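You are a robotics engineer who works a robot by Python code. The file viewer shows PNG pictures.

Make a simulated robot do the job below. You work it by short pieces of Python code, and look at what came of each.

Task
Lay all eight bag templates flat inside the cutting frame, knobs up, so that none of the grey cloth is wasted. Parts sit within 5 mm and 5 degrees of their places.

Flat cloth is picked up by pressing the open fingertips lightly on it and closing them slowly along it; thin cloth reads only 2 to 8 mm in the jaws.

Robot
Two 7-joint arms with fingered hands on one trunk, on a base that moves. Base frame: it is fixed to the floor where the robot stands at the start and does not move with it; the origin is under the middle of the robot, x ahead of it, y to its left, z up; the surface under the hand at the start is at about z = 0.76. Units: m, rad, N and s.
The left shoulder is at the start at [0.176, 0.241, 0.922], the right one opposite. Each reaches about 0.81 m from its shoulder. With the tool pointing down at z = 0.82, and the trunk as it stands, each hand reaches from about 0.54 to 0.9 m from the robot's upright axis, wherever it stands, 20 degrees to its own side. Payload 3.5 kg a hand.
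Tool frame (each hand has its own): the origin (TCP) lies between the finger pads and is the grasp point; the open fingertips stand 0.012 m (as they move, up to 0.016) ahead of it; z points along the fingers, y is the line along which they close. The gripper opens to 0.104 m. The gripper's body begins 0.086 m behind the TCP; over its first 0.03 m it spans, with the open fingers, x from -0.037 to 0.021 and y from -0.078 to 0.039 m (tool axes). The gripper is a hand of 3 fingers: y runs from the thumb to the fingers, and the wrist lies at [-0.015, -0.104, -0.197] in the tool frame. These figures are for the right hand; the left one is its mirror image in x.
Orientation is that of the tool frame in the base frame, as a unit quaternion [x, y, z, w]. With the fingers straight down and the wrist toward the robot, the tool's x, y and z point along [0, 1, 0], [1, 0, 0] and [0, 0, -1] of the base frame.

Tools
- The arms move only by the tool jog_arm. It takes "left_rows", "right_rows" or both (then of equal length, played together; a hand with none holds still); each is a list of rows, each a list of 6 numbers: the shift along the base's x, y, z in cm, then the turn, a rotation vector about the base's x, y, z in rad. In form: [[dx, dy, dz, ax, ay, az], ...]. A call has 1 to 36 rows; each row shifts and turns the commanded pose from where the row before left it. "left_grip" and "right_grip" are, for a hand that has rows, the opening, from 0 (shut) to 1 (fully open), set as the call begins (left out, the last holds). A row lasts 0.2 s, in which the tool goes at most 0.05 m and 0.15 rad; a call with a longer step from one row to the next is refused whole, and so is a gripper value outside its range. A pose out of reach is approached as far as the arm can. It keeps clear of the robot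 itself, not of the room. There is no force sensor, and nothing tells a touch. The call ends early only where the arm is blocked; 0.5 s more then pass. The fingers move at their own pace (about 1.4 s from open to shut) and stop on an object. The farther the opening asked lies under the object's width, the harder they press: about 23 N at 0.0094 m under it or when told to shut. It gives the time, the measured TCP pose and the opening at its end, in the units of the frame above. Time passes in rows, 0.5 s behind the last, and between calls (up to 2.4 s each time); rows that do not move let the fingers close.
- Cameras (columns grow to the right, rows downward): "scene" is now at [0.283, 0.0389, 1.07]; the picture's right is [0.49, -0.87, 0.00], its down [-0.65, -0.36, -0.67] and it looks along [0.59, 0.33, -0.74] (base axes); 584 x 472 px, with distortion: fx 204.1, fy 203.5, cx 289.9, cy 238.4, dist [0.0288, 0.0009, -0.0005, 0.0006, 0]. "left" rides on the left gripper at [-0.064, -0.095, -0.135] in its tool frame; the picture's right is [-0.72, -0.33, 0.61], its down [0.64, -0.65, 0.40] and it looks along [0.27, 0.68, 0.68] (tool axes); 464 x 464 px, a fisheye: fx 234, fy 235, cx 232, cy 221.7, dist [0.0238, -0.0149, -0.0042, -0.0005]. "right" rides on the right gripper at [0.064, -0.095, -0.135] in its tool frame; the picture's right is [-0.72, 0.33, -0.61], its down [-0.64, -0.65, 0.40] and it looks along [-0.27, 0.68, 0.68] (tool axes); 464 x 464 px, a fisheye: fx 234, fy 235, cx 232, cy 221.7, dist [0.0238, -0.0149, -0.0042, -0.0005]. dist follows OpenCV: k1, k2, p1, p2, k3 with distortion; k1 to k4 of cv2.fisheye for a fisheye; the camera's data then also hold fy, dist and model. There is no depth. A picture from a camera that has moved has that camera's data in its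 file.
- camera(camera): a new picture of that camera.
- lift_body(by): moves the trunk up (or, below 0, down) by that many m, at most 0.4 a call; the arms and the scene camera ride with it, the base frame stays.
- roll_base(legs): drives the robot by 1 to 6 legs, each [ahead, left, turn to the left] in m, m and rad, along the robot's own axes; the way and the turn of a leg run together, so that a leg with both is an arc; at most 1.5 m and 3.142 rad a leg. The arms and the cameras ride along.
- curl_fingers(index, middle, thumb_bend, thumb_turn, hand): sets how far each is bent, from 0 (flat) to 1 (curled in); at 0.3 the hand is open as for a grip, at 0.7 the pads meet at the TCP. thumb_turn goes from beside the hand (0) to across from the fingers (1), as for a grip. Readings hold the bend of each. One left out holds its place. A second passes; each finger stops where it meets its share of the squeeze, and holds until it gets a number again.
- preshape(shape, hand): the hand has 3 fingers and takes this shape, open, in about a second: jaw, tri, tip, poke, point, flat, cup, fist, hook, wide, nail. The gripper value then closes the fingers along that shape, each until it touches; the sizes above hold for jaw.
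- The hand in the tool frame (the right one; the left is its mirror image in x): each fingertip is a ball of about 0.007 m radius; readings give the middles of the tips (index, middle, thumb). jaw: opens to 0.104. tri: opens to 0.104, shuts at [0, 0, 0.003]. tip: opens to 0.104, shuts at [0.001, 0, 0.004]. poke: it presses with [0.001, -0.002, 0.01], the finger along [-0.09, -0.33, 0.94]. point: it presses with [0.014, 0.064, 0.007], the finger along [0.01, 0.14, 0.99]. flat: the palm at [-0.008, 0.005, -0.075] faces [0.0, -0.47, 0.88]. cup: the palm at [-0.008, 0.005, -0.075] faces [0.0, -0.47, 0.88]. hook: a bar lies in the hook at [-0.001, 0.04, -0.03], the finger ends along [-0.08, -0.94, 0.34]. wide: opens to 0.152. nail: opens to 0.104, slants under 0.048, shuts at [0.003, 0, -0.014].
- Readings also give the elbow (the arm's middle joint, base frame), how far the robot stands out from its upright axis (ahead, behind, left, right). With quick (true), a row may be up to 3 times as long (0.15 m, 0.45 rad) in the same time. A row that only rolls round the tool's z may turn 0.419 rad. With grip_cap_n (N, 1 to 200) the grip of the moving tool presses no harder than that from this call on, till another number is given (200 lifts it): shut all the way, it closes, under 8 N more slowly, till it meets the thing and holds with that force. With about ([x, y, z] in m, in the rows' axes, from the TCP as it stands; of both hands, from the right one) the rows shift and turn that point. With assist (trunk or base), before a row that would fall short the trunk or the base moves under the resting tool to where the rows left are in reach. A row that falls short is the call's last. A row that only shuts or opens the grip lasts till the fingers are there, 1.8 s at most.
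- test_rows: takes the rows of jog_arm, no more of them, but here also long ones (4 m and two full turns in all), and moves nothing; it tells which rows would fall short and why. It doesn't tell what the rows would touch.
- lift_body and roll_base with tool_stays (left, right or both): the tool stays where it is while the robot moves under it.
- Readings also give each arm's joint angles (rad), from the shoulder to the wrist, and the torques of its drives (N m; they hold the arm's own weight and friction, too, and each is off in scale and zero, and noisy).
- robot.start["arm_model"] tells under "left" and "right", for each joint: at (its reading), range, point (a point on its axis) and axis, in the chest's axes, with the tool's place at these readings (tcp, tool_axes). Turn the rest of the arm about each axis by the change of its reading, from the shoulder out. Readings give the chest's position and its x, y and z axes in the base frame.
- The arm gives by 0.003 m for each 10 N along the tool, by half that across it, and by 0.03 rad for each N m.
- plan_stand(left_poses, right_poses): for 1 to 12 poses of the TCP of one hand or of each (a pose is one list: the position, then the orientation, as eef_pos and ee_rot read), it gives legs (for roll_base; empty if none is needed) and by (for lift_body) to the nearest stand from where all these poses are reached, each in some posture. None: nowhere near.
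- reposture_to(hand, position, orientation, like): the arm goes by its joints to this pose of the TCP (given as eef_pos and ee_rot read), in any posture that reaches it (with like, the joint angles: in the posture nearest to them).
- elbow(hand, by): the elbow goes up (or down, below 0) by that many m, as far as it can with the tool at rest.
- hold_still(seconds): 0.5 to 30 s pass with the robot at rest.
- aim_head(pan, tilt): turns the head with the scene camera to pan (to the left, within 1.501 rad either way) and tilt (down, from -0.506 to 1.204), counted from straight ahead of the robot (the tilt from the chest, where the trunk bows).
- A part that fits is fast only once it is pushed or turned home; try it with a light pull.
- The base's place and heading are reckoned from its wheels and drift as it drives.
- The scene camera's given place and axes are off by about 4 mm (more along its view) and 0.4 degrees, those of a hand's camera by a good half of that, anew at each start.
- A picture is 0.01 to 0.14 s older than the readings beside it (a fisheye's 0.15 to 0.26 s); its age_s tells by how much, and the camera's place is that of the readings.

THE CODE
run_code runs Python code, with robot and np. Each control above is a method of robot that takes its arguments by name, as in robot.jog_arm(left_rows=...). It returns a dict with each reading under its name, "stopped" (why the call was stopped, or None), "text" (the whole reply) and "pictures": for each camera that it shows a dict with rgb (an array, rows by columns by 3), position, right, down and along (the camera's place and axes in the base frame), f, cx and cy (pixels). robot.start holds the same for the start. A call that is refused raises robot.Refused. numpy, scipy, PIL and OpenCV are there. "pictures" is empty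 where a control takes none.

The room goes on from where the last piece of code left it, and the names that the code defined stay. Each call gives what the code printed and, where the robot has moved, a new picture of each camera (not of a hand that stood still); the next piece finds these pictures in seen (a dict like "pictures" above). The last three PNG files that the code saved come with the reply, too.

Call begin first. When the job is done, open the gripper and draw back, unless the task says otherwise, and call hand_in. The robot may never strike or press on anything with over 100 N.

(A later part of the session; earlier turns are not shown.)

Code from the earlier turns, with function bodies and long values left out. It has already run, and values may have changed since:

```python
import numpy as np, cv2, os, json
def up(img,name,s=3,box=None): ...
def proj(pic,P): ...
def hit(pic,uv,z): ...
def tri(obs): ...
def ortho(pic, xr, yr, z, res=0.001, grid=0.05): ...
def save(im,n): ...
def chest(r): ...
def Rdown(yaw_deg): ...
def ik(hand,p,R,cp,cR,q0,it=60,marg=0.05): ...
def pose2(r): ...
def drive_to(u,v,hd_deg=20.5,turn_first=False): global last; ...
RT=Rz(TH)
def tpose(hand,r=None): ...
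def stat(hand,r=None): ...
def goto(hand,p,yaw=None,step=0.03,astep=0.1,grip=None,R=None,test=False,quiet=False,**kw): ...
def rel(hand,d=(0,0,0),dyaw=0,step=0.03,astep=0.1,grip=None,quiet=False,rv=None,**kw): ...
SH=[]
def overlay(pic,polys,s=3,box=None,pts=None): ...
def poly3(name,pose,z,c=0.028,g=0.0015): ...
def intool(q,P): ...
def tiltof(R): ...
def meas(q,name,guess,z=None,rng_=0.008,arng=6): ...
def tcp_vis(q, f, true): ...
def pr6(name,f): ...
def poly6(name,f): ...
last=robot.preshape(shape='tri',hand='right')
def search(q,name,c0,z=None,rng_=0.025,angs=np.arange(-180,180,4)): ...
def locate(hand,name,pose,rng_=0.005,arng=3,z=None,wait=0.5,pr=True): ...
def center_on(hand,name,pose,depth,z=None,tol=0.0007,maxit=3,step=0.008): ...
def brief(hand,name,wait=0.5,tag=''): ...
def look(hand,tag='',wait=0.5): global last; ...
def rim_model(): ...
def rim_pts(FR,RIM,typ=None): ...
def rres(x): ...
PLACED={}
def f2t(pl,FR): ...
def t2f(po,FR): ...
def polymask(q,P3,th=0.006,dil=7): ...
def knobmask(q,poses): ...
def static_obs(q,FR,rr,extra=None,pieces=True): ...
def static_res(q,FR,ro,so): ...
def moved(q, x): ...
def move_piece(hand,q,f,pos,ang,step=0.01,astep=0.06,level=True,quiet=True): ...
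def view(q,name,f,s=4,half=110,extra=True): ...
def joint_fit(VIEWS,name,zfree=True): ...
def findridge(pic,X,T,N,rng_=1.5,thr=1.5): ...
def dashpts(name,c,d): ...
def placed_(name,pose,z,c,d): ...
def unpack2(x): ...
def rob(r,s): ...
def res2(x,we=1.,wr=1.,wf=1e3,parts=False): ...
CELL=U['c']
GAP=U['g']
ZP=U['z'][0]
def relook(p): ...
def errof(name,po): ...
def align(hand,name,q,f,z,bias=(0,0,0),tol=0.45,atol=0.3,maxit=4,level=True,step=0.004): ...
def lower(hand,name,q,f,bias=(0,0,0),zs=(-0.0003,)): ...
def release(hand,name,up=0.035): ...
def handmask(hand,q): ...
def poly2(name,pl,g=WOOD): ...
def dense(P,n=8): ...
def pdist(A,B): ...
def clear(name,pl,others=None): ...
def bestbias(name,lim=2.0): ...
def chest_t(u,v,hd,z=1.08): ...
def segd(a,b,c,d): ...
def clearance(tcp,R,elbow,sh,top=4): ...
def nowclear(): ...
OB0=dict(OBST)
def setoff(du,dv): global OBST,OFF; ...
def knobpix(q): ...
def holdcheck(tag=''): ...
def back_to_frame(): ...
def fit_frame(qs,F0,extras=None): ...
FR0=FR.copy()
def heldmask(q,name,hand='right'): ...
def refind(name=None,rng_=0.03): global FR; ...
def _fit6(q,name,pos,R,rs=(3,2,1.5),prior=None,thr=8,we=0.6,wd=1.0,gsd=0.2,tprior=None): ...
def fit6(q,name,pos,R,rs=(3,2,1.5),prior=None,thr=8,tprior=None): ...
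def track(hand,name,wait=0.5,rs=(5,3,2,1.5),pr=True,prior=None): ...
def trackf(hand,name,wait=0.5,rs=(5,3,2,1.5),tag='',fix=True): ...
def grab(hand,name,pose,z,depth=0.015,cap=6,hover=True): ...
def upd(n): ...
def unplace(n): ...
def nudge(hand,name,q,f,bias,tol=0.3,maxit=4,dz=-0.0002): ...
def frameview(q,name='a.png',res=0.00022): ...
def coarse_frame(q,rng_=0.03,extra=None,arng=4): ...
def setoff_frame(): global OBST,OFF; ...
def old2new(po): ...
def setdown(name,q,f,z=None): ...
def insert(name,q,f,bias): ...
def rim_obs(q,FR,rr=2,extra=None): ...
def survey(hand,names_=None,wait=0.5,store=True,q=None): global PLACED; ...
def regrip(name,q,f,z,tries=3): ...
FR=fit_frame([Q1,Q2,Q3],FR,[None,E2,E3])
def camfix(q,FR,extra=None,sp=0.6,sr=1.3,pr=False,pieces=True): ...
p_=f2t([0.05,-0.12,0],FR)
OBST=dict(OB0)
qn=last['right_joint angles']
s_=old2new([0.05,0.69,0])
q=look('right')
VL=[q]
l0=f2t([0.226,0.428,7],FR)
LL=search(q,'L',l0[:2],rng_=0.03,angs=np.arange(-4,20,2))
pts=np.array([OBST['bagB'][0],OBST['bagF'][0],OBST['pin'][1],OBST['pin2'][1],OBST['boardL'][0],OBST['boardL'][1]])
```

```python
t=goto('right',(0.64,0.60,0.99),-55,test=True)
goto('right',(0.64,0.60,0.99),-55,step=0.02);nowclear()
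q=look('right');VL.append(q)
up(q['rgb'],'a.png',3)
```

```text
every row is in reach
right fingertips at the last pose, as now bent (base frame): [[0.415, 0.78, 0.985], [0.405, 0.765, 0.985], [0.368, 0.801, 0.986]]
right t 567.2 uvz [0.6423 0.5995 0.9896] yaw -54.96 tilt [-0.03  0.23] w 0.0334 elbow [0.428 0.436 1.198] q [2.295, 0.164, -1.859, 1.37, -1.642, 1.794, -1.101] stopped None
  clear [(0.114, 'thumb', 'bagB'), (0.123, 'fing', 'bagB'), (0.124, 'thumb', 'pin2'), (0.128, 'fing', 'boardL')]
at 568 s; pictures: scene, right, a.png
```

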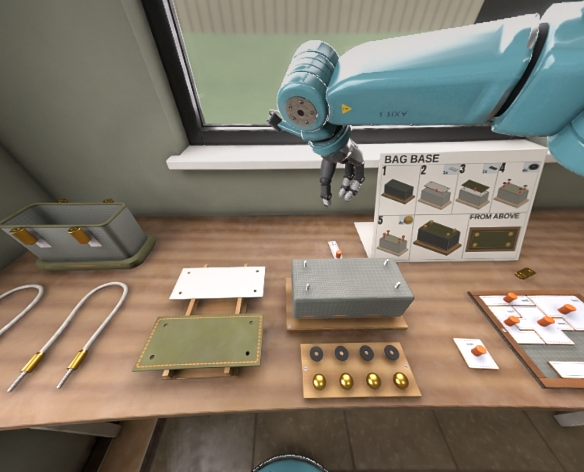

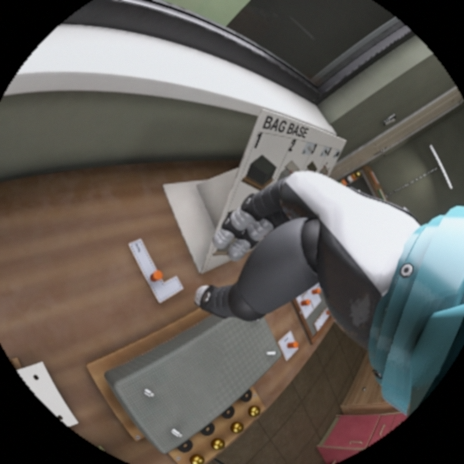

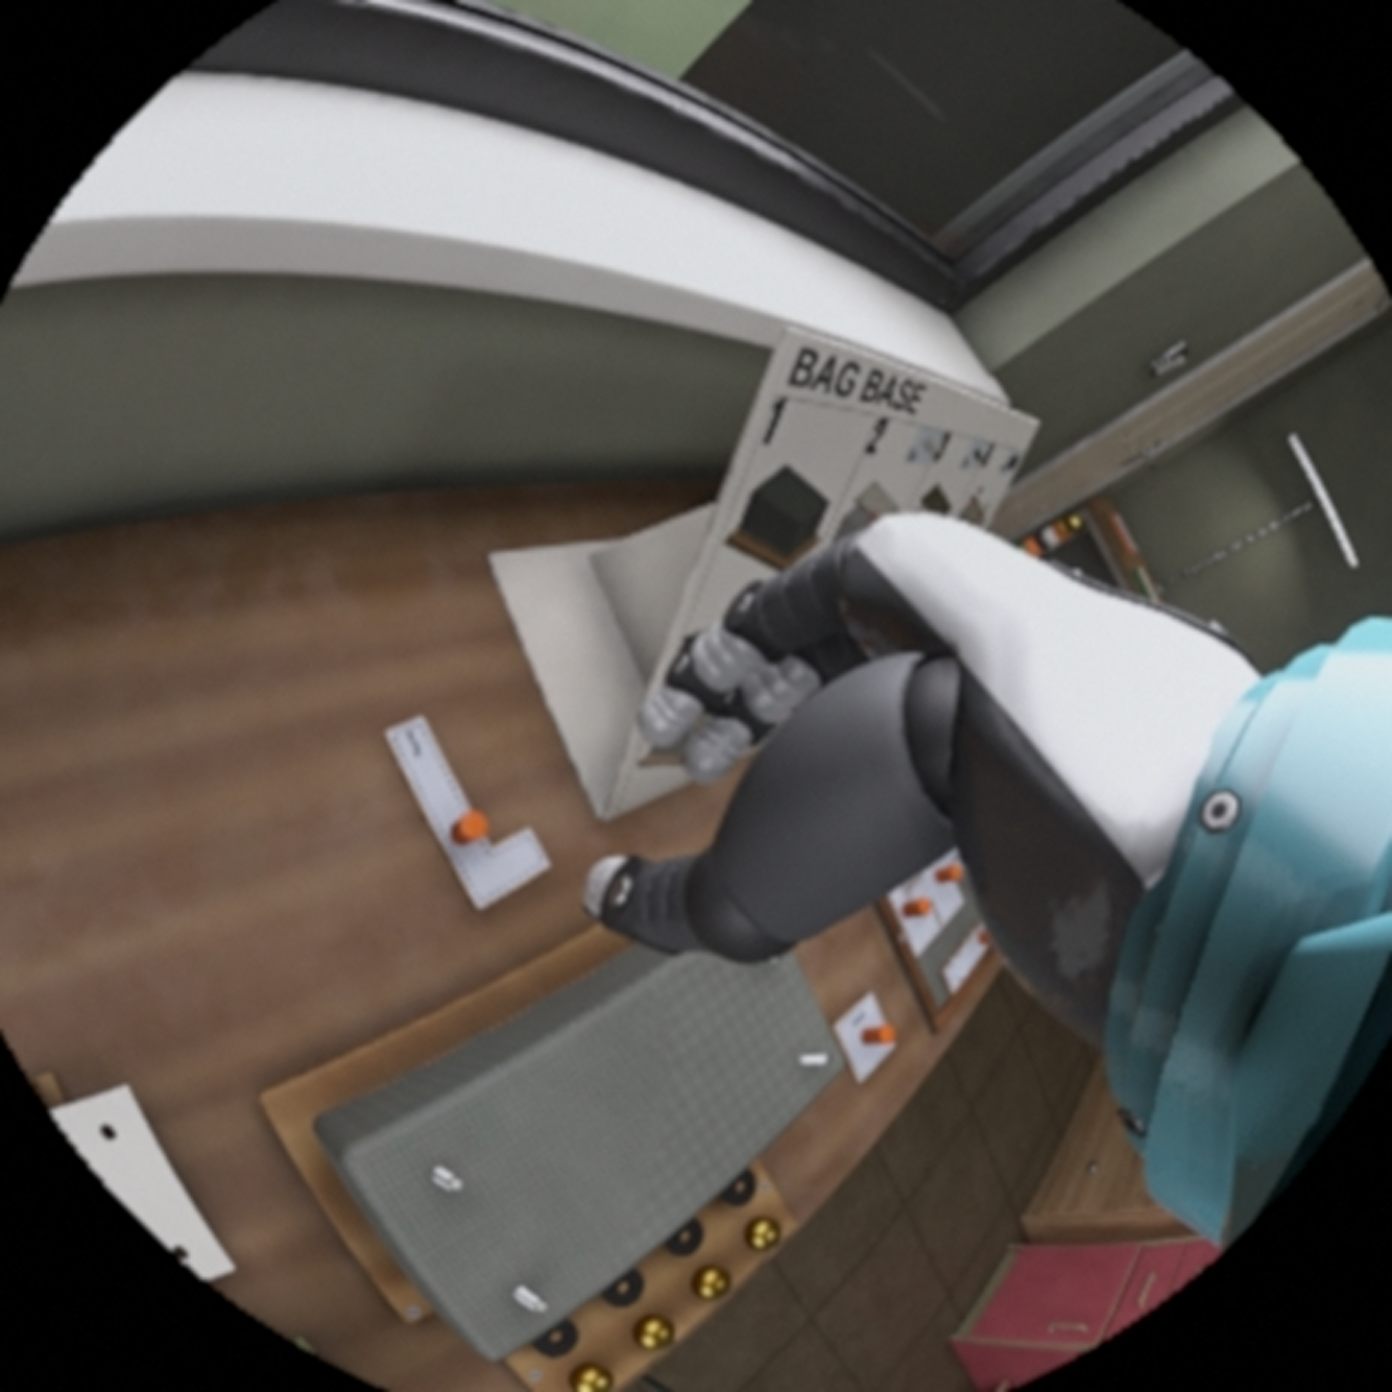

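```python
G={}
for n,(a,b) in {'bagBL':((131,716),(340,1150)),'pinBL':((186,772),(457,1186)),'pinFL':((170,950),(541,1308)),'pinFR':((632,965),(825,1058)),'boardBL':((548,732),(607,818)),'boardTL':((789,286),(787,327)),'Ltop':((421,652),(473,824))}.items():
    G[n],e=tri([(VL[0],(np.array(a)+.5)/3-.5),(VL[1],(np.array(b)+.5)/3-.5)]);print(n,G[n].round(4),np.abs(e).max())
zb=G['bagBL'][2];G['bagBR']=hit(VL[0],(np.array([646,795])+.5)/3-.5,zb)[0];G['pinBR']=hit(VL[0],(np.array([622,830])+.5)/3-.5,G['pinBL'][2])[0];print(G['bagBR'],G['pinBR'])
OBST={'bagB':(tuple(G['bagBR']-[.004,0,.004]),tuple(G['bagBL']-[.004,0,.004]),0.006),'bagM':(tuple(G['bagBR']-[.04,0,.004]),tuple(G['bagBL']-[.04,0,.004]),0.006),'pinL':(tuple(G['pinBL']),tuple(G['pinBL']-[0,0,.02]),0.005),'pinR':(tuple(G['pinBR']),tuple(G['pinBR']-[0,0,.02]),0.005),'boardL':(tuple(G['boardBL']),tuple(G['boardTL']),0.005),'boardT':(tuple(G['boardTL']),tuple(G['boardTL']-[0,.4,0]),0.005)}
q,f=locate('right','L',LL[1],wait=0);l1=f['pose']
cp,cR=chest(last);cp=RT.T@cp;cR=RT.T@cR
for yaw in(-65,-75,-82,-90):
    for z in(0.78,0.85,0.93):
        pt=np.array([l1[0],l1[1],z]);qq,ok,Ps=ik('right',pt,Rdown(yaw),cp,cR,last['right_joint angles'],200);print('  ',yaw,z,ok,qq.round(2),clearance(pt,Rdown(yaw),Ps[3],Ps[1],4))
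```

```text
bagBL [0.5703 0.6925 0.8624] 0.15
pinBL [0.5472 0.6644 0.8866] 0.19
pinFL [0.4872 0.6628 0.8864] 0.09
pinFR [0.4947 0.4824 0.884 ] 0.53
boardBL [0.6498 0.4575 0.7616] 1.09
boardTL [0.8036 0.4624 1.0216] 0.66
Ltop [0.6723 0.5533 0.7821] 0.53
[0.57932237 0.45587213 0.86241802] [0.55263919 0.48646251 0.8866466 ]
L pos [0.6717 0.5538 0.7646] ang 8.18 tilt [-0.01 -0.01] rms 0.07 frac 0.93 sd [0.12 0.27 0.56 0.16 0.16 0.15] in tool [ -0.96  52.02 225.42]
   tcp [0.6432 0.5973 0.99  ] yaw -54.86 tilt [-0.11  0.16]
   -65 0.78 True [ 1.93  0.15 -2.07  1.25 -1.83  1.55 -0.86] [(0.029, 'wrist', 'bagB'), (0.037, 'fing', 'boardL'), (0.037, 'palm', 'bagB'), (0.051, 'palm', 'boardL')]
   -65 0.85 True [ 2.05  0.19 -2.01  1.3  -1.77  1.64 -0.92] [(0.047, 'fing', 'boardL'), (0.067, 'thumb', 'bagB'), (0.072, 'palm', 'boardL'), (0.078, 'palm', 'bagB')]
   -65 0.93 True [ 2.18  0.2  -1.94  1.29 -1.69  1.75 -1.02] [(0.065, 'fing', 'boardL'), (0.093, 'thumb', 'bagB'), (0.103, 'fing', 'bagB'), (0.103, 'palm', 'boardL')]
   -75 0.78 True [ 1.9   0.1  -2.06  1.12 -1.76  1.62 -0.79] [(0.035, 'wrist', 'bagB'), (0.037, 'fing', 'boardL'), (0.044, 'palm', 'bagB'), (0.053, 'palm', 'boardL')]
   -75 0.85 True [ 2.03  0.13 -2.01  1.18 -1.7   1.71 -0.84] [(0.047, 'fing', 'boardL'), (0.072, 'thumb', 'bagB'), (0.074, 'palm', 'boardL'), (0.078, 'fing', 'bagB')]
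   -75 0.93 True [ 2.16  0.14 -1.95  1.16 -1.64  1.82 -0.93] [(0.066, 'fing', 'boardL'), (0.097, 'thumb', 'bagB'), (0.1, 'fing', 'bagB'), (0.105, 'palm', 'boardL')]
   -82 0.78 True [ 1.88  0.06 -2.05  1.01 -1.72  1.66 -0.75] [(0.037, 'fing', 'boardL'), (0.041, 'wrist', 'bagB'), (0.049, 'palm', 'bagB'), (0.054, 'palm', 'boardL')]
   -82 0.85 True [ 2.01  0.09 -2.    1.08 -1.66  1.76 -0.78] [(0.047, 'fing', 'boardL'), (0.075, 'fing', 'bagB'), (0.075, 'palm', 'boardL'), (0.075, 'thumb', 'bagB')]
   -82 0.93 True [ 2.14  0.09 -1.95  1.06 -1.61  1.87 -0.87] [(0.067, 'fing', 'boardL'), (0.097, 'fing', 'bagB'), (0.099, 'thumb', 'bagB'), (0.107, 'palm', 'boardL')]
   -90 0.78 True [ 1.85  0.   -2.04  0.88 -1.67  1.72 -0.71] [(0.038, 'fing', 'boardL'), (0.047, 'wrist', 'bagB'), (0.053, 'palm', 'bagB'), (0.056, 'palm', 'boardL')]
   -90 0.85 True [ 1.98  0.04 -2.    0.95 -1.62  1.81 -0.73] [(0.048, 'fing', 'boardL'), (0.071, 'fing', 'bagB'), (0.077, 'palm', 'boardL'), (0.079, 'thumb', 'bagB')]
   -90 0.93 True [ 2.12  0.04 -1.96  0.93 -1.57  1.92 -0.81] [(0.069, 'fing', 'boardL'), (0.094, 'fing', 'bagB'), (0.102, 'thumb', 'bagB'), (0.107, 'fing', 'pinR')]
at 568 s; pictures: none, as the robot has not moved
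```

```python
t=goto('right',(l1[0]+0.005,l1[1]+0.01,0.92),-80,step=0.02,test=True)
goto('right',(l1[0]+0.005,l1[1]+0.01,0.92),-80,step=0.02);nowclear()
t=goto('right',(l1[0],l1[1],0.78),-80,step=0.02,test=True)
goto('right',(l1[0]+0.002,l1[1]+0.003,0.825),-80,step=0.012);nowclear()
q,f=locate('right','L',l1)
s=robot.camera(camera='scene')['pictures']['scene'];up(s['rgb'],'a.png',4,box=(220,120,480,330))
s=robot.camera(camera='left')['pictures']['left'];up(s['rgb'],'b.png',6,box=(330,20,464,190))
```

```text
every row is in reach
right fingertips at the last pose, as now bent (base frame): [[0.454, 0.749, 0.915], [0.439, 0.739, 0.915], [0.421, 0.787, 0.916]]
right t 569.2 uvz [0.6733 0.5631 0.9183] yaw -80.12 tilt [ 0.1  -0.12] w 0.0334 elbow [0.446 0.464 1.145] q [2.115, 0.07, -1.948, 1.044, -1.63, 1.848, -0.881] stopped None
  clear [(0.069, 'fing', 'boardL'), (0.093, 'fing', 'bagB'), (0.093, 'thumb', 'bagB'), (0.106, 'palm', 'boardL')]
every row is in reach
right fingertips at the last pose, as now bent (base frame): [[0.455, 0.74, 0.777], [0.44, 0.73, 0.777], [0.422, 0.778, 0.778]]
right t 571.3 uvz [0.6783 0.5572 0.826 ] yaw -80.01 tilt [ 0.1  -0.12] w 0.0334 elbow [0.459 0.462 1.095] q [1.953, 0.068, -2.011, 1.038, -1.705, 1.716, -0.805] stopped None
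  clear [(0.045, 'fing', 'boardL'), (0.066, 'palm', 'boardL'), (0.071, 'wrist', 'bagB'), (0.074, 'palm', 'bagB')]
L pos [0.6713 0.5569 0.7652] ang 8.17 tilt [-0.06 -0.03] rms 0.16 frac 0.71 sd [0.09 0.16 0.32 0.16 0.16 0.12] in tool [-6.05  0.16 59.94]
   tcp [0.6772 0.5581 0.8252] yaw -80.01 tilt [ 0.02 -0.02]
at 572 s; pictures: scene, right, a.png, b.png
```

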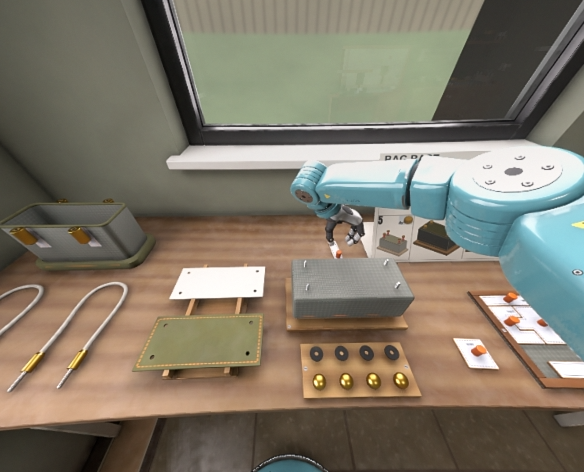

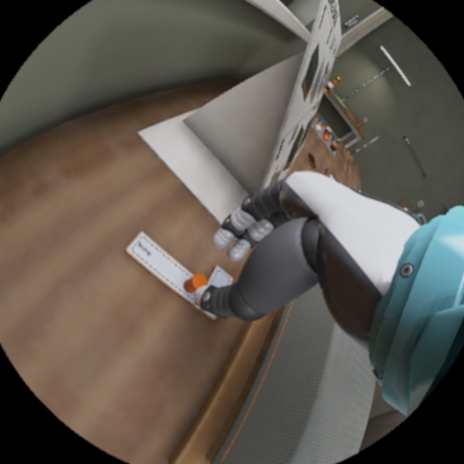

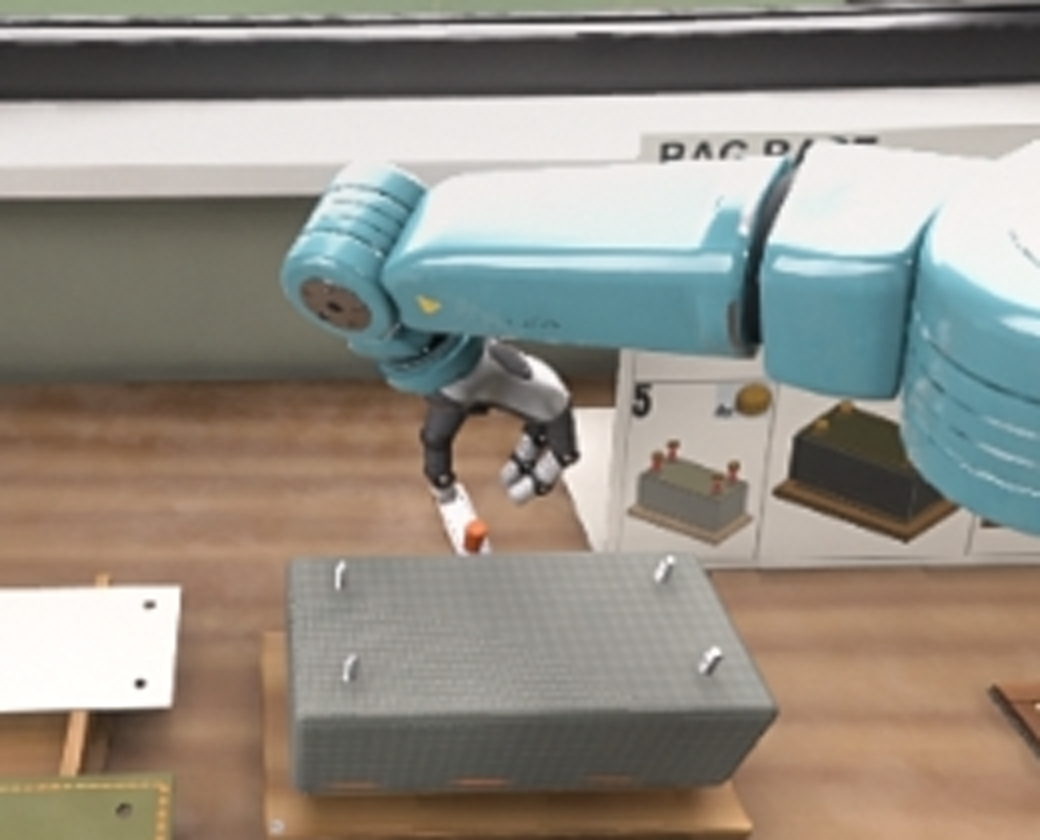

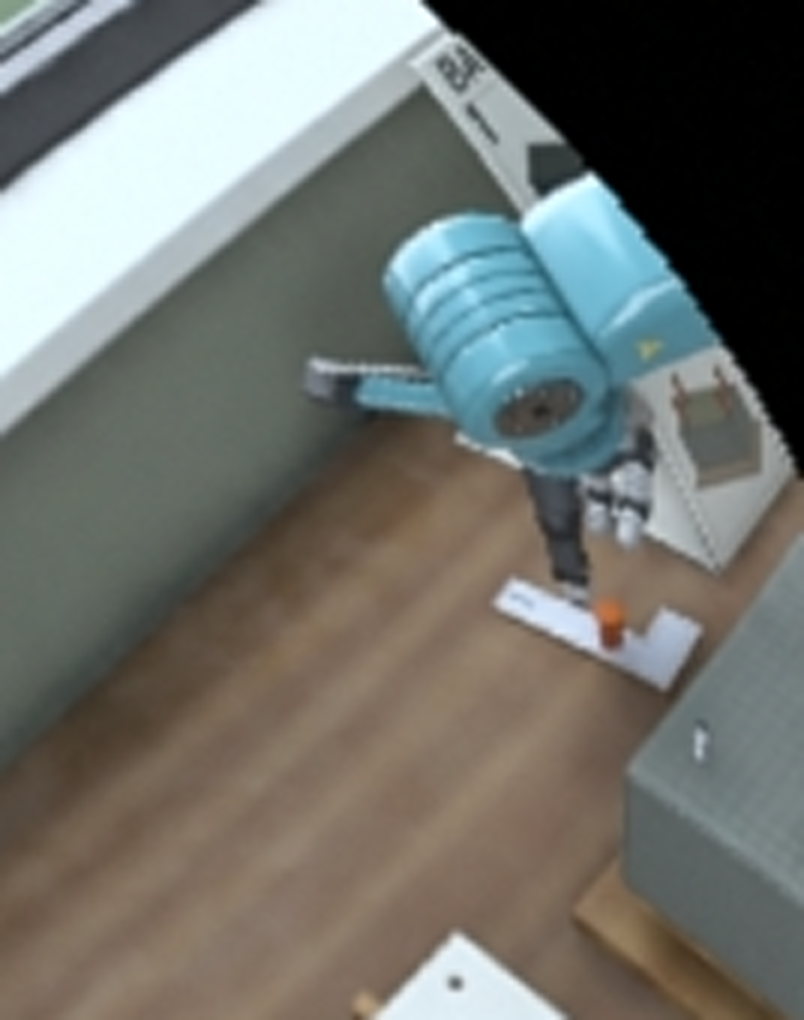

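```python
print(f['pose'], FR)
stat('right')
```

```text
[0.67129276 0.55692447 8.16745875] [0.45802988 0.11404458 1.81789144]
right t 571.8 uvz [0.6782 0.5574 0.8258] yaw -80.01 tilt [ 0.1  -0.12] w 0.0334 elbow [0.459 0.462 1.095] q [1.953, 0.068, -2.011, 1.04, -1.705, 1.716, -0.805] stopped None
at 572 s; pictures: none, as the robot has not moved
```

```python
q,f=grab('right','L',f['pose'],ZP)
rel('right',(0,0,0.006),step=0.002,quiet=True)
for j in range(3): q,f=brief('right','L',1.0,'up')
save(q['rgb'],'a.png')
```

```text
L pos [0.6713 0.5569 0.7652] ang 8.14 tilt [-0.06 -0.02] rms 0.16 frac 0.72 sd [0.09 0.16 0.32 0.16 0.16 0.12] in tool [-6.06  0.21 60.06]
   tcp [0.6772 0.5581 0.8252] yaw -80.01 tilt [ 0.02 -0.03]
L pos [0.6707 0.5552 0.7653] ang 8.06 tilt [-0.12 -0.08] rms 0.19 frac 0.53 sd [0.07 0.16 0.28 0.16 0.15 0.14] in tool [ 2.98  1.02 31.91]
   tcp [0.6675 0.5556 0.7972] yaw -80.09 tilt [ 0.15 -0.05]
L pos [0.6707 0.5552 0.7653] ang 8.08 tilt [-0.12 -0.08] rms 0.18 frac 0.53 sd [0.07 0.16 0.28 0.16 0.15 0.14] in tool [ 2.96  1.1  32.04]
   tcp [0.6676 0.5556 0.7973] yaw -80.08 tilt [ 0.15 -0.05]
L pos [0.6711 0.5555 0.7652] ang 8.06 tilt [-0.07 -0.04] rms 0.25 frac 0.46 sd [0.09 0.28 0.45 0.16 0.16 0.14] in tool [ 0.38 -0.44 13.66]
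   tcp [0.6708 0.555  0.7789] yaw -80.09 tilt [ 0.15 -0.06]
L pos [0.6719 0.5558 0.7651] ang 8.08 tilt [-0.06 -0.03] rms 0.28 frac 0.49 sd [0.1  0.33 0.55 0.16 0.16 0.16] in tool [ 0.35  0.21 16.22]
   tcp [0.6715 0.556  0.7813] yaw -80.09 tilt [ 0.01 -0.06]
L pos [0.6714 0.5561 0.7654] ang 8.18 tilt [-0.11 -0.08] rms 0.26 frac 0.49 sd [0.08 0.21 0.33 0.16 0.16 0.14] in tool [-0.59 -0.14 14.56]
   tcp [0.6719 0.5561 0.78  ] yaw -80.07 tilt [-0.   -0.06]
closed t 581.4 pos [0.6722 0.556  0.766 ] ang 5.66 tilt [-1.2 -1.5] tool [ 0.3 -0.  14.4] slip [-1.3  1.2  2.5] fr 0.51 rms 0.27 w 0.006 [[8.3, 9.3], [-8.6, 8.3], [0.5, -11.7]]
up t 583.3 pos [0.6719 0.5559 0.7697] ang 5.68 tilt [-1.2 -1.4] tool [ 0.3 -0.  14.4] slip [-0.1 -0.1  0. ] fr 0.51 rms 0.26 w 0.006 [[8.3, 9.3], [-8.6, 8.3], [0.5, -11.7]]
up t 584.3 pos [0.6719 0.5556 0.7695] ang 8.27 tilt [ 0.7 -0.3] tool [ 0.2  0.2 14.5] slip [ 2.  -0.8 -2.6] fr 0.50 rms 0.24 w 0.0057 [[9.3, 8.7], [-8.5, 8.8], [-0.2, -11.7]]
up t 585.3 pos [0.672  0.5557 0.7696] ang 7.45 tilt [ 0.1 -0.6] tool [ 0.3  0.2 14.5] slip [-0.6  0.2  0.8] fr 0.50 rms 0.24 w 0.0051 [[9.3, 8.7], [-9.7, 8.1], [-0.2, -11.7]]
at 585 s; pictures: scene, right, a.png
```

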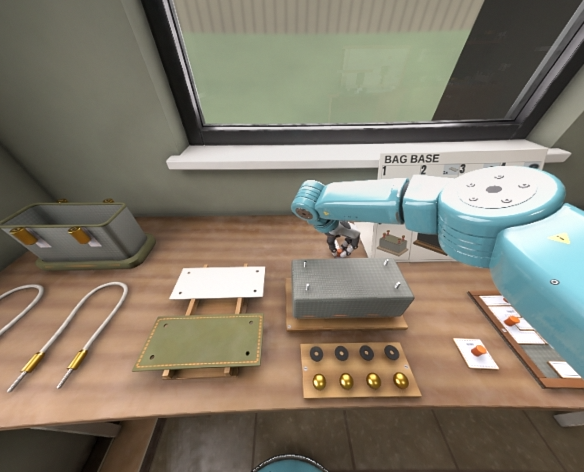

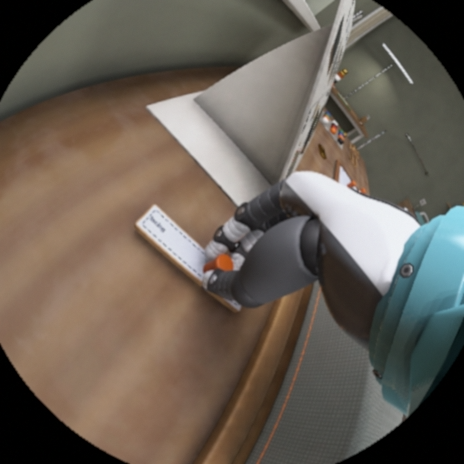

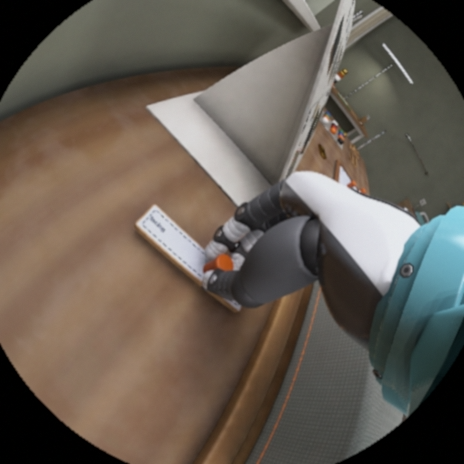

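```python
rel('right',(0.008,0.015,0),step=0.008,quiet=True)
for j in range(3): q,f=brief('right','L',1.5,'mv')
print(nowclear())
t=goto('right',(0.68,0.571,0.93),-80,test=True)
t=goto('right',(0.68,0.571,0.98),-60,test=True)
```

```text
mv t 587.9 pos [0.6803 0.572  0.7716] ang 7.37 tilt [ 0.1 -0.5] tool [ 0.3  0.2 14.5] slip [ 0.  -0.1  0. ] fr 0.50 rms 0.25 w 0.0051 [[9.3, 8.7], [-9.7, 8.1], [-0.2, -11.7]]
mv t 589.4 pos [0.6801 0.5723 0.7715] ang 4.38 tilt [-0.5 -0.1] tool [ 0.2  0.  14.6] slip [-0.5 -0.5  3. ] fr 0.52 rms 0.25 w 0.005 [[8.9, 10.2], [-9.7, 8.1], [1.3, -12.4]]
mv t 590.9 pos [0.6801 0.5723 0.7715] ang 4.39 tilt [-0.4 -0.2] tool [ 0.2  0.  14.6] slip [ 0.  0. -0.] fr 0.52 rms 0.25 w 0.005 [[8.9, 10.2], [-9.7, 8.1], [1.3, -12.4]]
  clear [(0.049, 'wrist', 'bagB'), (0.054, 'fing', 'boardL'), (0.057, 'palm', 'bagB'), (0.067, 'wrist', 'pinL')]
None
every row is in reach
right fingertips at the last pose, as now bent (base frame): [[0.45, 0.768, 0.927], [0.433, 0.761, 0.927], [0.432, 0.783, 0.928]]
every row is in reach
right fingertips at the last pose, as now bent (base frame): [[0.451, 0.773, 0.976], [0.438, 0.76, 0.977], [0.429, 0.781, 0.977]]
at 591 s; pictures: scene, right
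```

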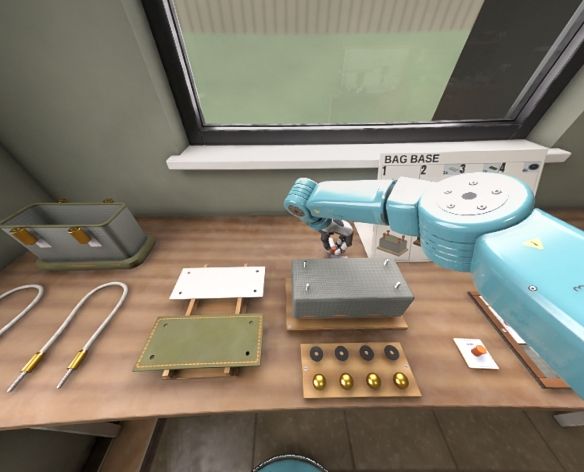

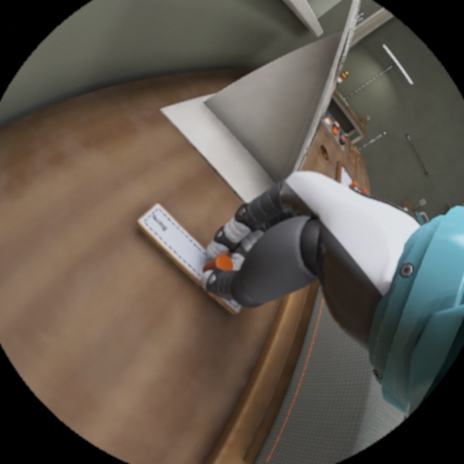

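```python
p,R=tpose('right')
goto('right',(p[0],p[1],0.85),-80,step=0.015,quiet=True);holdcheck('0.85')
goto('right',(p[0],p[1],0.93),-80,step=0.02);holdcheck('0.93');nowclear()
q,f=brief('right','L',0.5,'hi')
print(last['right_joint_angles'] if 'right_joint_angles' in last else last.keys())
t=goto('right',(0.53,0.55,0.95),-55,test=True)
```

```text
0.85 knob px (259, np.float64(222.4), np.float64(262.4)) w 0.0046 [[8.9, 10.2], [-8.2, 9.5], [0.2, -10.9]]
right t 594.7 uvz [0.679  0.573  0.9302] yaw -80.12 tilt [0.14 0.22] w 0.0037 elbow [0.442 0.479 1.147] q [2.117, 0.026, -1.927, 0.96, -1.637, 1.874, -0.932] stopped None
0.93 knob px (254, np.float64(222.0), np.float64(262.4)) w 0.0038 [[8.9, 10.2], [-9.1, 7.9], [0.2, -10.9]]
  clear [(0.078, 'fing', 'boardL'), (0.104, 'fing', 'bagB'), (0.105, 'thumb', 'bagB'), (0.112, 'palm', 'boardL')]
hi t 595.7 pos [0.6794 0.5728 0.9163] ang 4.60 tilt [ 0.8 -0.1] tool [ 0.3  0.  14.6] slip [ 1.2  0.5 -0.1] fr 0.48 rms 0.40 w 0.0038 [[8.9, 10.2], [-9.1, 7.9], [0.2, -10.9]]
dict_keys(['stopped', 'text', 'time', 'left_eef_pos', 'left_ee_rot', 'left_grip_width', 'left_shape', 'left_bend', 'left_fingertips', 'left_joint angles', 'left_joint torques', 'left_elbow', 'right_eef_pos', 'right_ee_rot', 'right_grip_width', 'right_shape', 'right_bend', 'right_fingertips', 'right_joint angles', 'right_joint torques', 'right_elbow', 'trunk travel left (down, up)', 'robot x, y, heading', 'stands out', 'chest position', 'chest axes', 'head pan, tilt', 'pictures'])
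every row is in reach
right fingertips at the last pose, as now bent (base frame): [[0.316, 0.702, 0.946], [0.304, 0.689, 0.945], [0.293, 0.707, 0.947]]
at 596 s; pictures: scene, right
```

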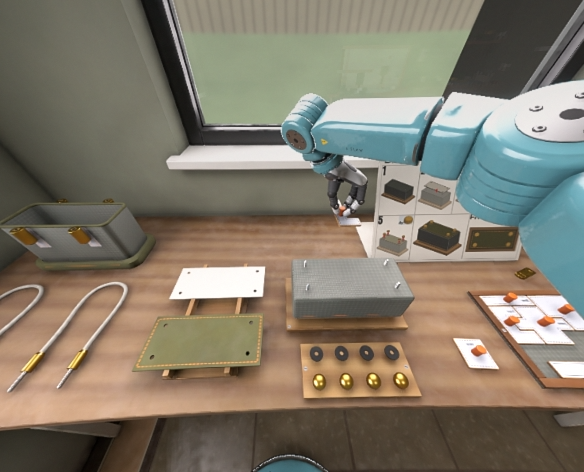

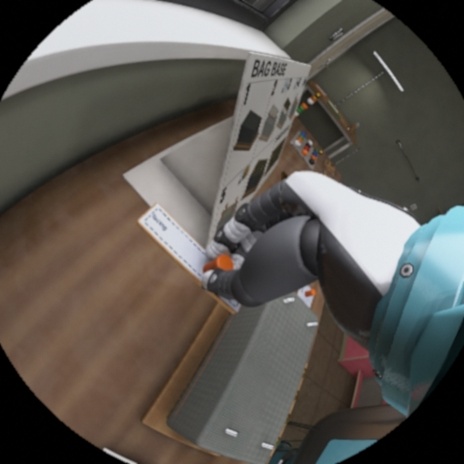

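```python
t=goto('right',(0.60,0.54,0.945),-65,test=True)
goto('right',(0.60,0.54,0.945),-65,step=0.02,astep=0.06);holdcheck('a')
t=goto('right',(0.54,0.33,0.945),-50,test=True)
if 'every row' in t['text']:
    goto('right',(0.54,0.33,0.945),-50,step=0.025,astep=0.06);holdcheck('b')
q,f=brief('right','L',0.5,'hi')
```

```text
every row is in reach
right fingertips at the last pose, as now bent (base frame): [[0.385, 0.715, 0.941], [0.371, 0.703, 0.94], [0.363, 0.724, 0.942]]
right t 597.1 uvz [0.6    0.5387 0.9453] yaw -64.96 tilt [ 0.01 -0.23] w 0.0054 elbow [0.418 0.382 1.202] q [2.32, 0.337, -1.981, 1.684, -1.585, 1.766, -0.794] stopped None
a knob px (291, np.float64(221.5), np.float64(262.8)) w 0.0054 [[8.7, 9.0], [-9.0, 7.8], [1.5, -12.5]]
every row is in reach
right fingertips at the last pose, as now bent (base frame): [[0.401, 0.502, 0.941], [0.391, 0.487, 0.941], [0.378, 0.506, 0.942]]
right t 599.9 uvz [0.5379 0.3334 0.9465] yaw -49.83 tilt [ 0.28 -0.3 ] w 0.0055 elbow [0.274 0.19  1.153] q [2.541, 1.157, -2.131, 2.196, -1.918, 1.663, -1.321] stopped None
b knob px (326, np.float64(220.3), np.float64(263.4)) w 0.0048 [[8.7, 9.0], [-9.0, 7.8], [0.1, -12.5]]
hi t 600.9 pos [0.5367 0.3331 0.9308] ang 34.90 tilt [ 0.8 -0.5] tool [ 0.5  0.1 14.5] slip [-0.4  0.2 -0.3] fr 0.38 rms 0.24 w 0.0048 [[8.7, 9.0], [-9.0, 7.8], [0.1, -12.5]]
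at 601 s; pictures: scene, right
```

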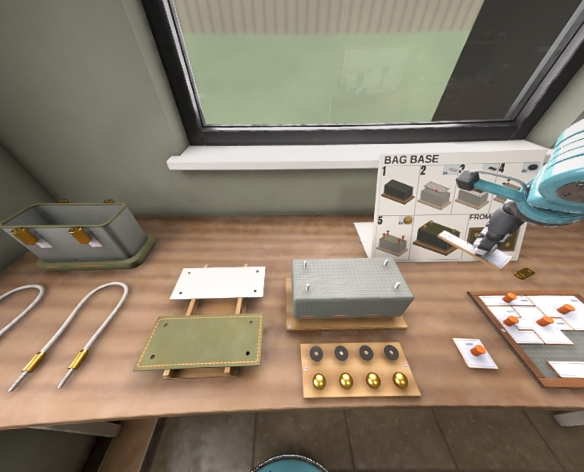

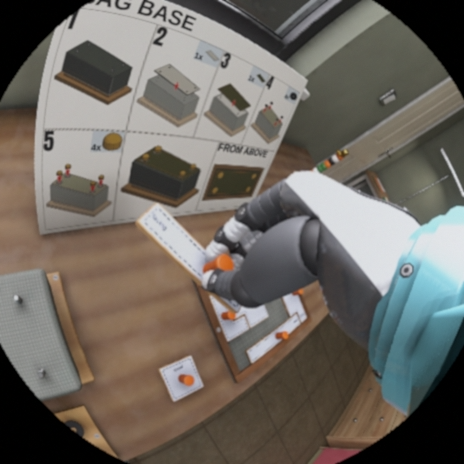

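```python
sc,F_=coarse_frame(q,0.04);print(sc,F_)
im=ortho(q,(0.33,0.72),(0.0,0.52),0.76,0.0006,0.05)
save(im,'a.png')
print(OB0)
```

```text
20.667131 [0.46152988 0.11904458 2.31789144]
{'stick': ((0.444, -0.417, 0.76), (0.444, -0.417, 0.945), 0.006), 'tower': ((0.732, -0.309, 0.76), (0.732, -0.309, 0.95), 0.016), 'tab': ((0.732, -0.309, 0.94), (0.727, -0.265, 0.94), 0.012), 'boardR': ((0.655, 0.02, 0.76), (0.802, 0.02, 1.03), 0.005), 'boardL': ((0.655, 0.435, 0.76), (0.8, 0.435, 1.03), 0.005), 'boardT': ((0.8, 0.02, 1.03), (0.8, 0.435, 1.03), 0.005), 'sill': ((0.9, -0.14, 0.975), (0.9, 1.0, 0.975), 0.022), 'bagB': ((0.57, 0.44, 0.872), (0.57, 0.7, 0.872), 0.006), 'bagF': ((0.48, 0.44, 0.872), (0.48, 0.7, 0.872), 0.006), 'bagM': ((0.525, 0.44, 0.872), (0.525, 0.7, 0.872), 0.006), 'pin': ((0.556, 0.464, 0.87), (0.556, 0.464, 0.89), 0.004), 'pin2': ((0.556, 0.66, 0.87), (0.556, 0.66, 0.89), 0.004), 'bagR': ((0.48, 0.44, 0.872), (0.57, 0.44, 0.872), 0.006)}
at 601 s; pictures: a.png
```

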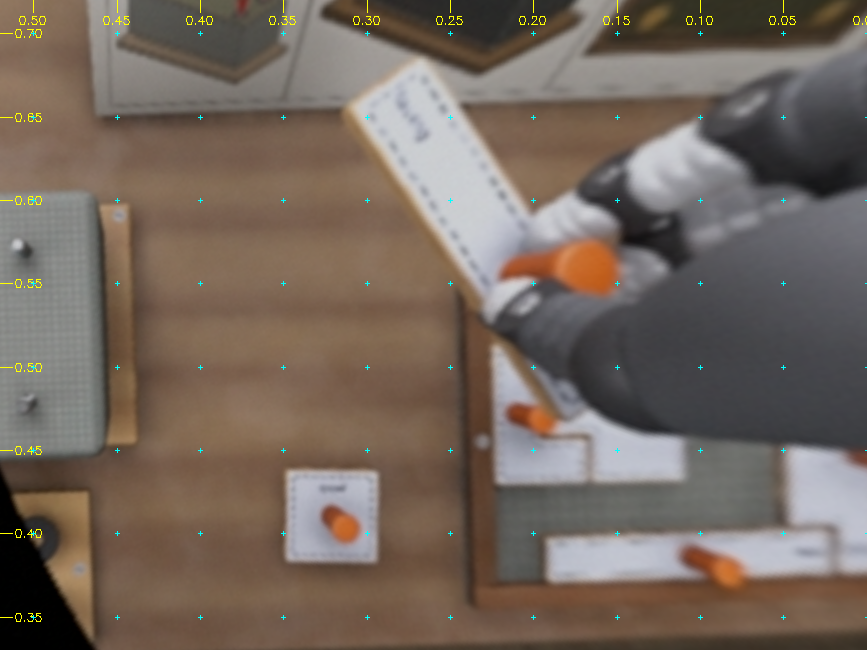

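```python
FR=fit_frame([q],F_,[heldmask(q,'L')]);print(FR);setoff_frame()
goto('right',(0.542,0.338,0.81),-50,step=0.02);holdcheck('low');nowclear()
for y in(-20,0,20,40):
    print(y);t=goto('right',(0.542,0.338,0.79),y,test=True)
```

```text
frame [0.4614 0.1161 1.9334] cam dz 0.00 rms 0.00 3
[0.46137946 0.11608682 1.93342638]
right t 602.8 uvz [0.5411 0.3352 0.8093] yaw -49.99 tilt [0. 0.] w 0.0048 elbow [0.306 0.194 1.102] q [2.185, 1.126, -2.208, 2.189, -2.238, 1.487, -1.103] stopped None
low knob px (290, np.float64(220.9), np.float64(262.8)) w 0.0048 [[8.7, 9.0], [-9.0, 7.8], [0.1, -12.5]]
  clear [(0.039, 'cam', 'pin'), (0.04, 'cam', 'bagM'), (0.04, 'cam', 'bagR'), (0.049, 'cam', 'bagB')]
-20
every row is in reach
right fingertips at the last pose, as now bent (base frame): [[0.399, 0.517, 0.785], [0.398, 0.499, 0.785], [0.378, 0.507, 0.786]]
0
every row is in reach
right fingertips at the last pose, as now bent (base frame): [[0.395, 0.519, 0.785], [0.4, 0.502, 0.785], [0.379, 0.503, 0.786]]
20
every row is in reach
right fingertips at the last pose, as now bent (base frame): [[0.392, 0.52, 0.785], [0.403, 0.505, 0.785], [0.382, 0.499, 0.786]]
40
right hand would fall short: row 15, 16 (row 15: joint 3, 7 at its end (1 is at the shoulder); short by 0.001 m and 0.105 rad; another posture of the arm reaches the last pose; with assist the robot looks for a place from which the rows are in reach)
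right fingertips at the last pose, as now bent (base frame): [[0.387, 0.52, 0.785], [0.402, 0.51, 0.785], [0.385, 0.497, 0.786]]
at 603 s; pictures: scene, right
```

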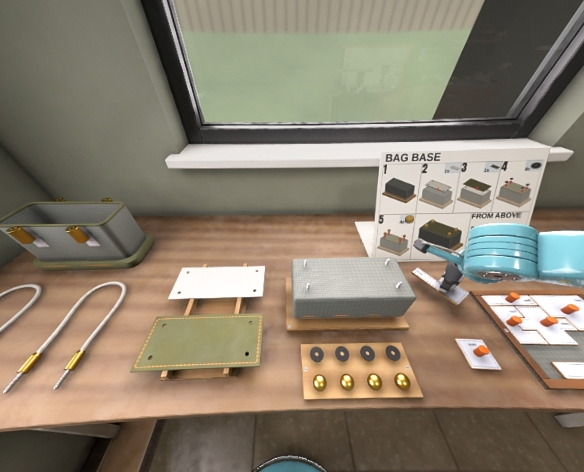

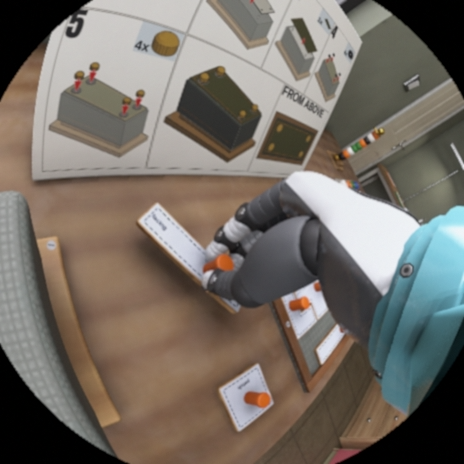

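```python
goto('right',(0.542,0.328,0.795),15,step=0.01,astep=0.07);nowclear()
q,f=brief('right','L',0.5,'turned')
po=setdown('L',q,f);print(po);stat('right')
pL=t2f(po,FR)
```

```text
right t 607.3 uvz [0.5427 0.3282 0.7934] yaw 14.73 tilt [-0.42 -0.38] w 0.0048 elbow [0.21  0.157 1.061] q [2.213, 1.497, -2.213, 2.094, -2.007, 0.737, -2.62] stopped None
  clear [(0.084, 'cam', 'bagF'), (0.084, 'cam', 'bagR'), (0.1, 'fing', 'bagB'), (0.1, 'fing', 'bagR')]
turned t 607.8 pos [0.5421 0.3286 0.7795] ang 99.91 tilt [0.3 0.5] tool [ 0.5  0.1 14.6] slip [ 0.1  0.3 -0.3] fr 0.51 rms 0.28 w 0.0048 [[8.7, 9.0], [-9.0, 7.8], [0.1, -12.5]]
down t 610.5 pos [0.5436 0.3268 0.7653] ang 100.80 tilt [-0.5  0.1] tool [ 0.2  0.3 14.5] slip [-0.2 -0.9 -0.9] fr 0.50 rms 0.29 w 0.0053 [[8.7, 9.0], [-9.0, 7.8], [0.6, -11.3]]
L pos [0.544  0.3267 0.7644] ang 102.12 tilt [ 0.12 -0.03] rms 0.21 frac 0.77 sd [0.15 0.07 0.29 0.15 0.16 0.11] in tool [ 1.66 -0.58 54.31]
   tcp [0.5449 0.3256 0.8187] yaw 14.74 tilt [-0.45 -0.11]
[  0.54401682   0.32665094 102.12090666]
right t 614.2 uvz [0.545  0.3266 0.8197] yaw 14.63 tilt [-0.5 -0.3] w 0.0306 elbow [0.206 0.156 1.073] q [2.211, 1.496, -2.159, 2.084, -1.946, 0.782, -2.658] stopped None
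at 614 s; pictures: scene, right
```

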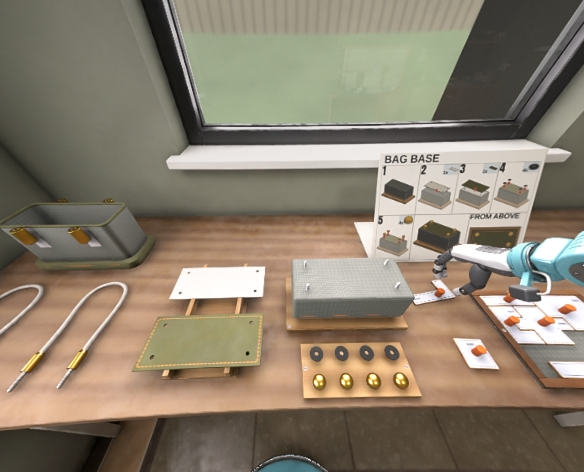

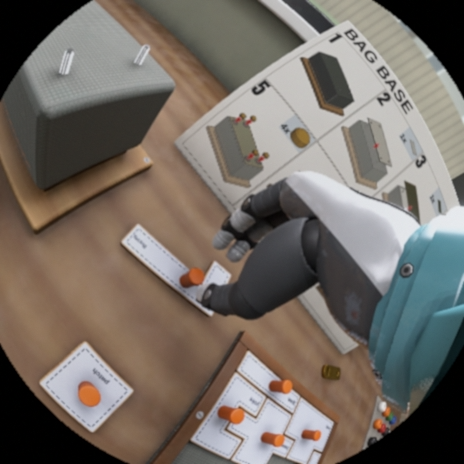

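```python
goto('right',(0.53,0.33,0.92),0,step=0.03,quiet=True)
goto('right',(0.55,0.45,1.0),-10,step=0.04)
hd=np.degrees(pose2(last)[2]);print(pose2(last))
drive_to(-0.065,0.70,hd);print(pose2(last),last['stopped'])
drive_to(-0.065,0.245,hd);print(pose2(last),last['stopped']);stat('right');stat('left')
```

```text
right t 616.8 uvz [0.5505 0.452  1.001 ] yaw -9.79 tilt [0.1  0.06] w 0.0306 elbow [0.302 0.212 1.179] q [2.457, 1.023, -1.862, 2.196, -1.784, 1.435, -1.799] stopped None
[-0.2062  0.6656  0.364 ]
drive [[-0.10492727600853644, 0.004989657187138101, 0]] None [-0.3041, 0.6362, 0.363] [-0.062  0.702]
[-0.3041  0.6362  0.363 ] None
drive [[-0.0053418307421186206, -0.45738729568627307, 0]] None [-0.1446, 0.1968, 0.371] [-0.067  0.235]
[-0.1446  0.1968  0.371 ] None
right t 621.5 uvz [ 0.4431 -0.0035  0.9999] yaw -9.54 tilt [0.26 0.02] w 0.0306 elbow [ 0.196 -0.243  1.176] q [2.457, 1.026, -1.862, 2.197, -1.784, 1.433, -1.801] stopped None
left t 621.5 uvz [0.3311 0.6449 1.2115] yaw 0.53 tilt [-0.25 -0.04] w 0.1035 elbow [0.018 0.736 1.238] q [0.522, 2.079, 0.503, 1.733, 2.051, -1.567, 0.382] stopped None
at 622 s; pictures: scene, right, left
```

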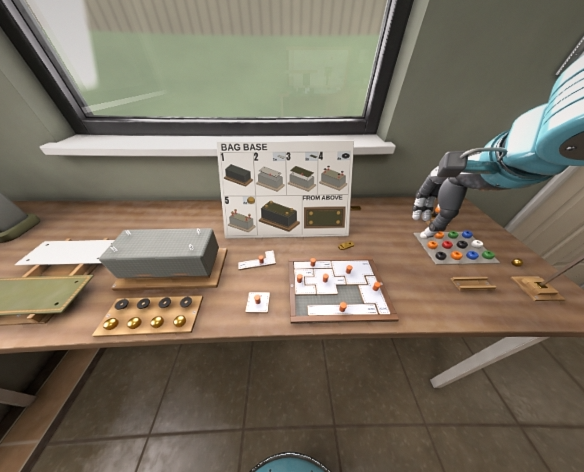

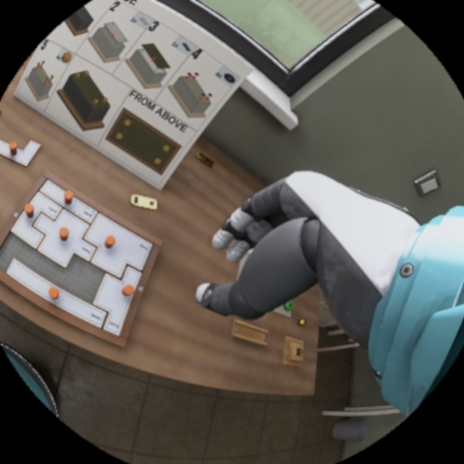

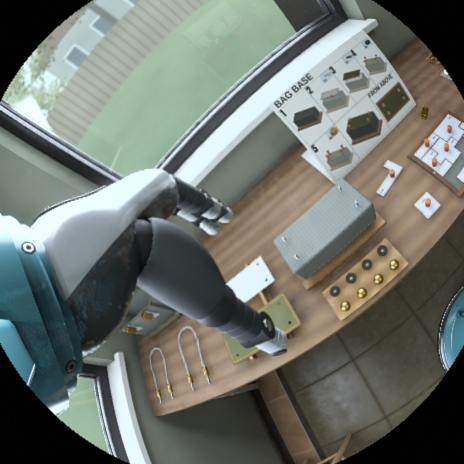

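```python
goto('right',(0.46,0.03,0.88),15,step=0.03)
refind(None,0.03);setoff_frame()
survey('right')
poL=f2t(pL,FR);print('L at',poL)
for y in(-75,-60,-45,30,45,60):
    print(y);t=goto('right',(poL[0],poL[1],0.80),y,test=True)
```

```text
right t 623.0 uvz [0.4595 0.033  0.882 ] yaw 15.09 tilt [-0.08 -0.08] w 0.0306 elbow [ 0.219 -0.246  1.129] q [2.157, 1.031, -1.974, 2.192, -2.068, 1.011, -2.058] stopped None
coarse 62.28823 [0.4644 0.1206 2.4334]
frame [0.4636 0.1206 2.273 ] cam dz -0.87 rms 0.20 205
   cr err [ 0.73  0.74 -0.47] z -0.1 frac 1.00 dashes 23 rms 0.44 0.14 sd [0.27 0.22 0.24] mean [ 0.58  0.35 -0.55]
   s6 err [-0.86  0.09 -0.26] z 0.0 frac 0.96 dashes 95 rms 0.08 0.06 sd [0.17 0.2  0.09] mean [-0.71  0.38 -0.27]
   ts err [-1.03 -1.18 -0.03] z -0.1 frac 0.94 dashes 56 rms 0.17 0.14 sd [0.24 0.18 0.11] mean [-1.17 -0.88 -0.04]
L at [  0.54499297   0.33160833 102.46045146]
-75
right hand would fall short: row 14, 15, 16 (row 14: joint 2 at its end (1 is at the shoulder); short by 0.007 m and 0.017 rad; no clear posture reaches the last pose from here; it does with the base 0.071 m ahead and 0.071 to the left; it does with the tool turned by [0.524, -0.087, 0.0] rad about the base axes; with assist the robot looks for a place from which the rows are in reach)
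right fingertips at the last pose, as now bent (base frame): [[0.414, 0.487, 0.794], [0.4, 0.477, 0.794], [0.381, 0.52, 0.795]]
-60
right hand would fall short: row 13, 14 (row 13: joint 2 at its end (1 is at the shoulder); short by 0.005 m and 0.017 rad; no clear posture reaches the last pose from here; it does with the base 0.1 m ahead and 0.0 to the left; it does with the tool turned by [0.524, 0.052, 0.0] rad about the base axes; with assist the robot looks for a place from which the rows are in reach)
right fingertips at the last pose, as now bent (base frame): [[0.417, 0.492, 0.793], [0.407, 0.478, 0.793], [0.377, 0.515, 0.794]]
-45
right hand would fall short: row 11 (row 11: joint 2 at its end (1 is at the shoulder); short by 0.009 m and 0.035 rad; the last pose is in reach with the trunk moved by -0.15 m; with assist the robot looks for a place from which the rows are in reach)
right fingertips at the last pose, as now bent (base frame): [[0.419, 0.499, 0.793], [0.412, 0.483, 0.793], [0.374, 0.51, 0.794]]
30
every row is in reach
right fingertips at the last pose, as now bent (base frame): [[0.403, 0.524, 0.793], [0.416, 0.513, 0.793], [0.38, 0.483, 0.794]]
45
every row is in reach
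right fingertips at the last pose, as now bent (base frame): [[0.397, 0.525, 0.793], [0.412, 0.518, 0.793], [0.385, 0.48, 0.794]]
60
right hand would fall short: row 11 (row 11: joint 7 at its end (1 is at the shoulder); short by 0.014 m and 0.035 rad; another posture of the arm reaches the last pose; with assist the robot looks for a place from which the rows are in reach)
right fingertips at the last pose, as now bent (base frame): [[0.39, 0.525, 0.793], [0.407, 0.522, 0.793], [0.391, 0.478, 0.794]]
at 624 s; pictures: scene, right
```

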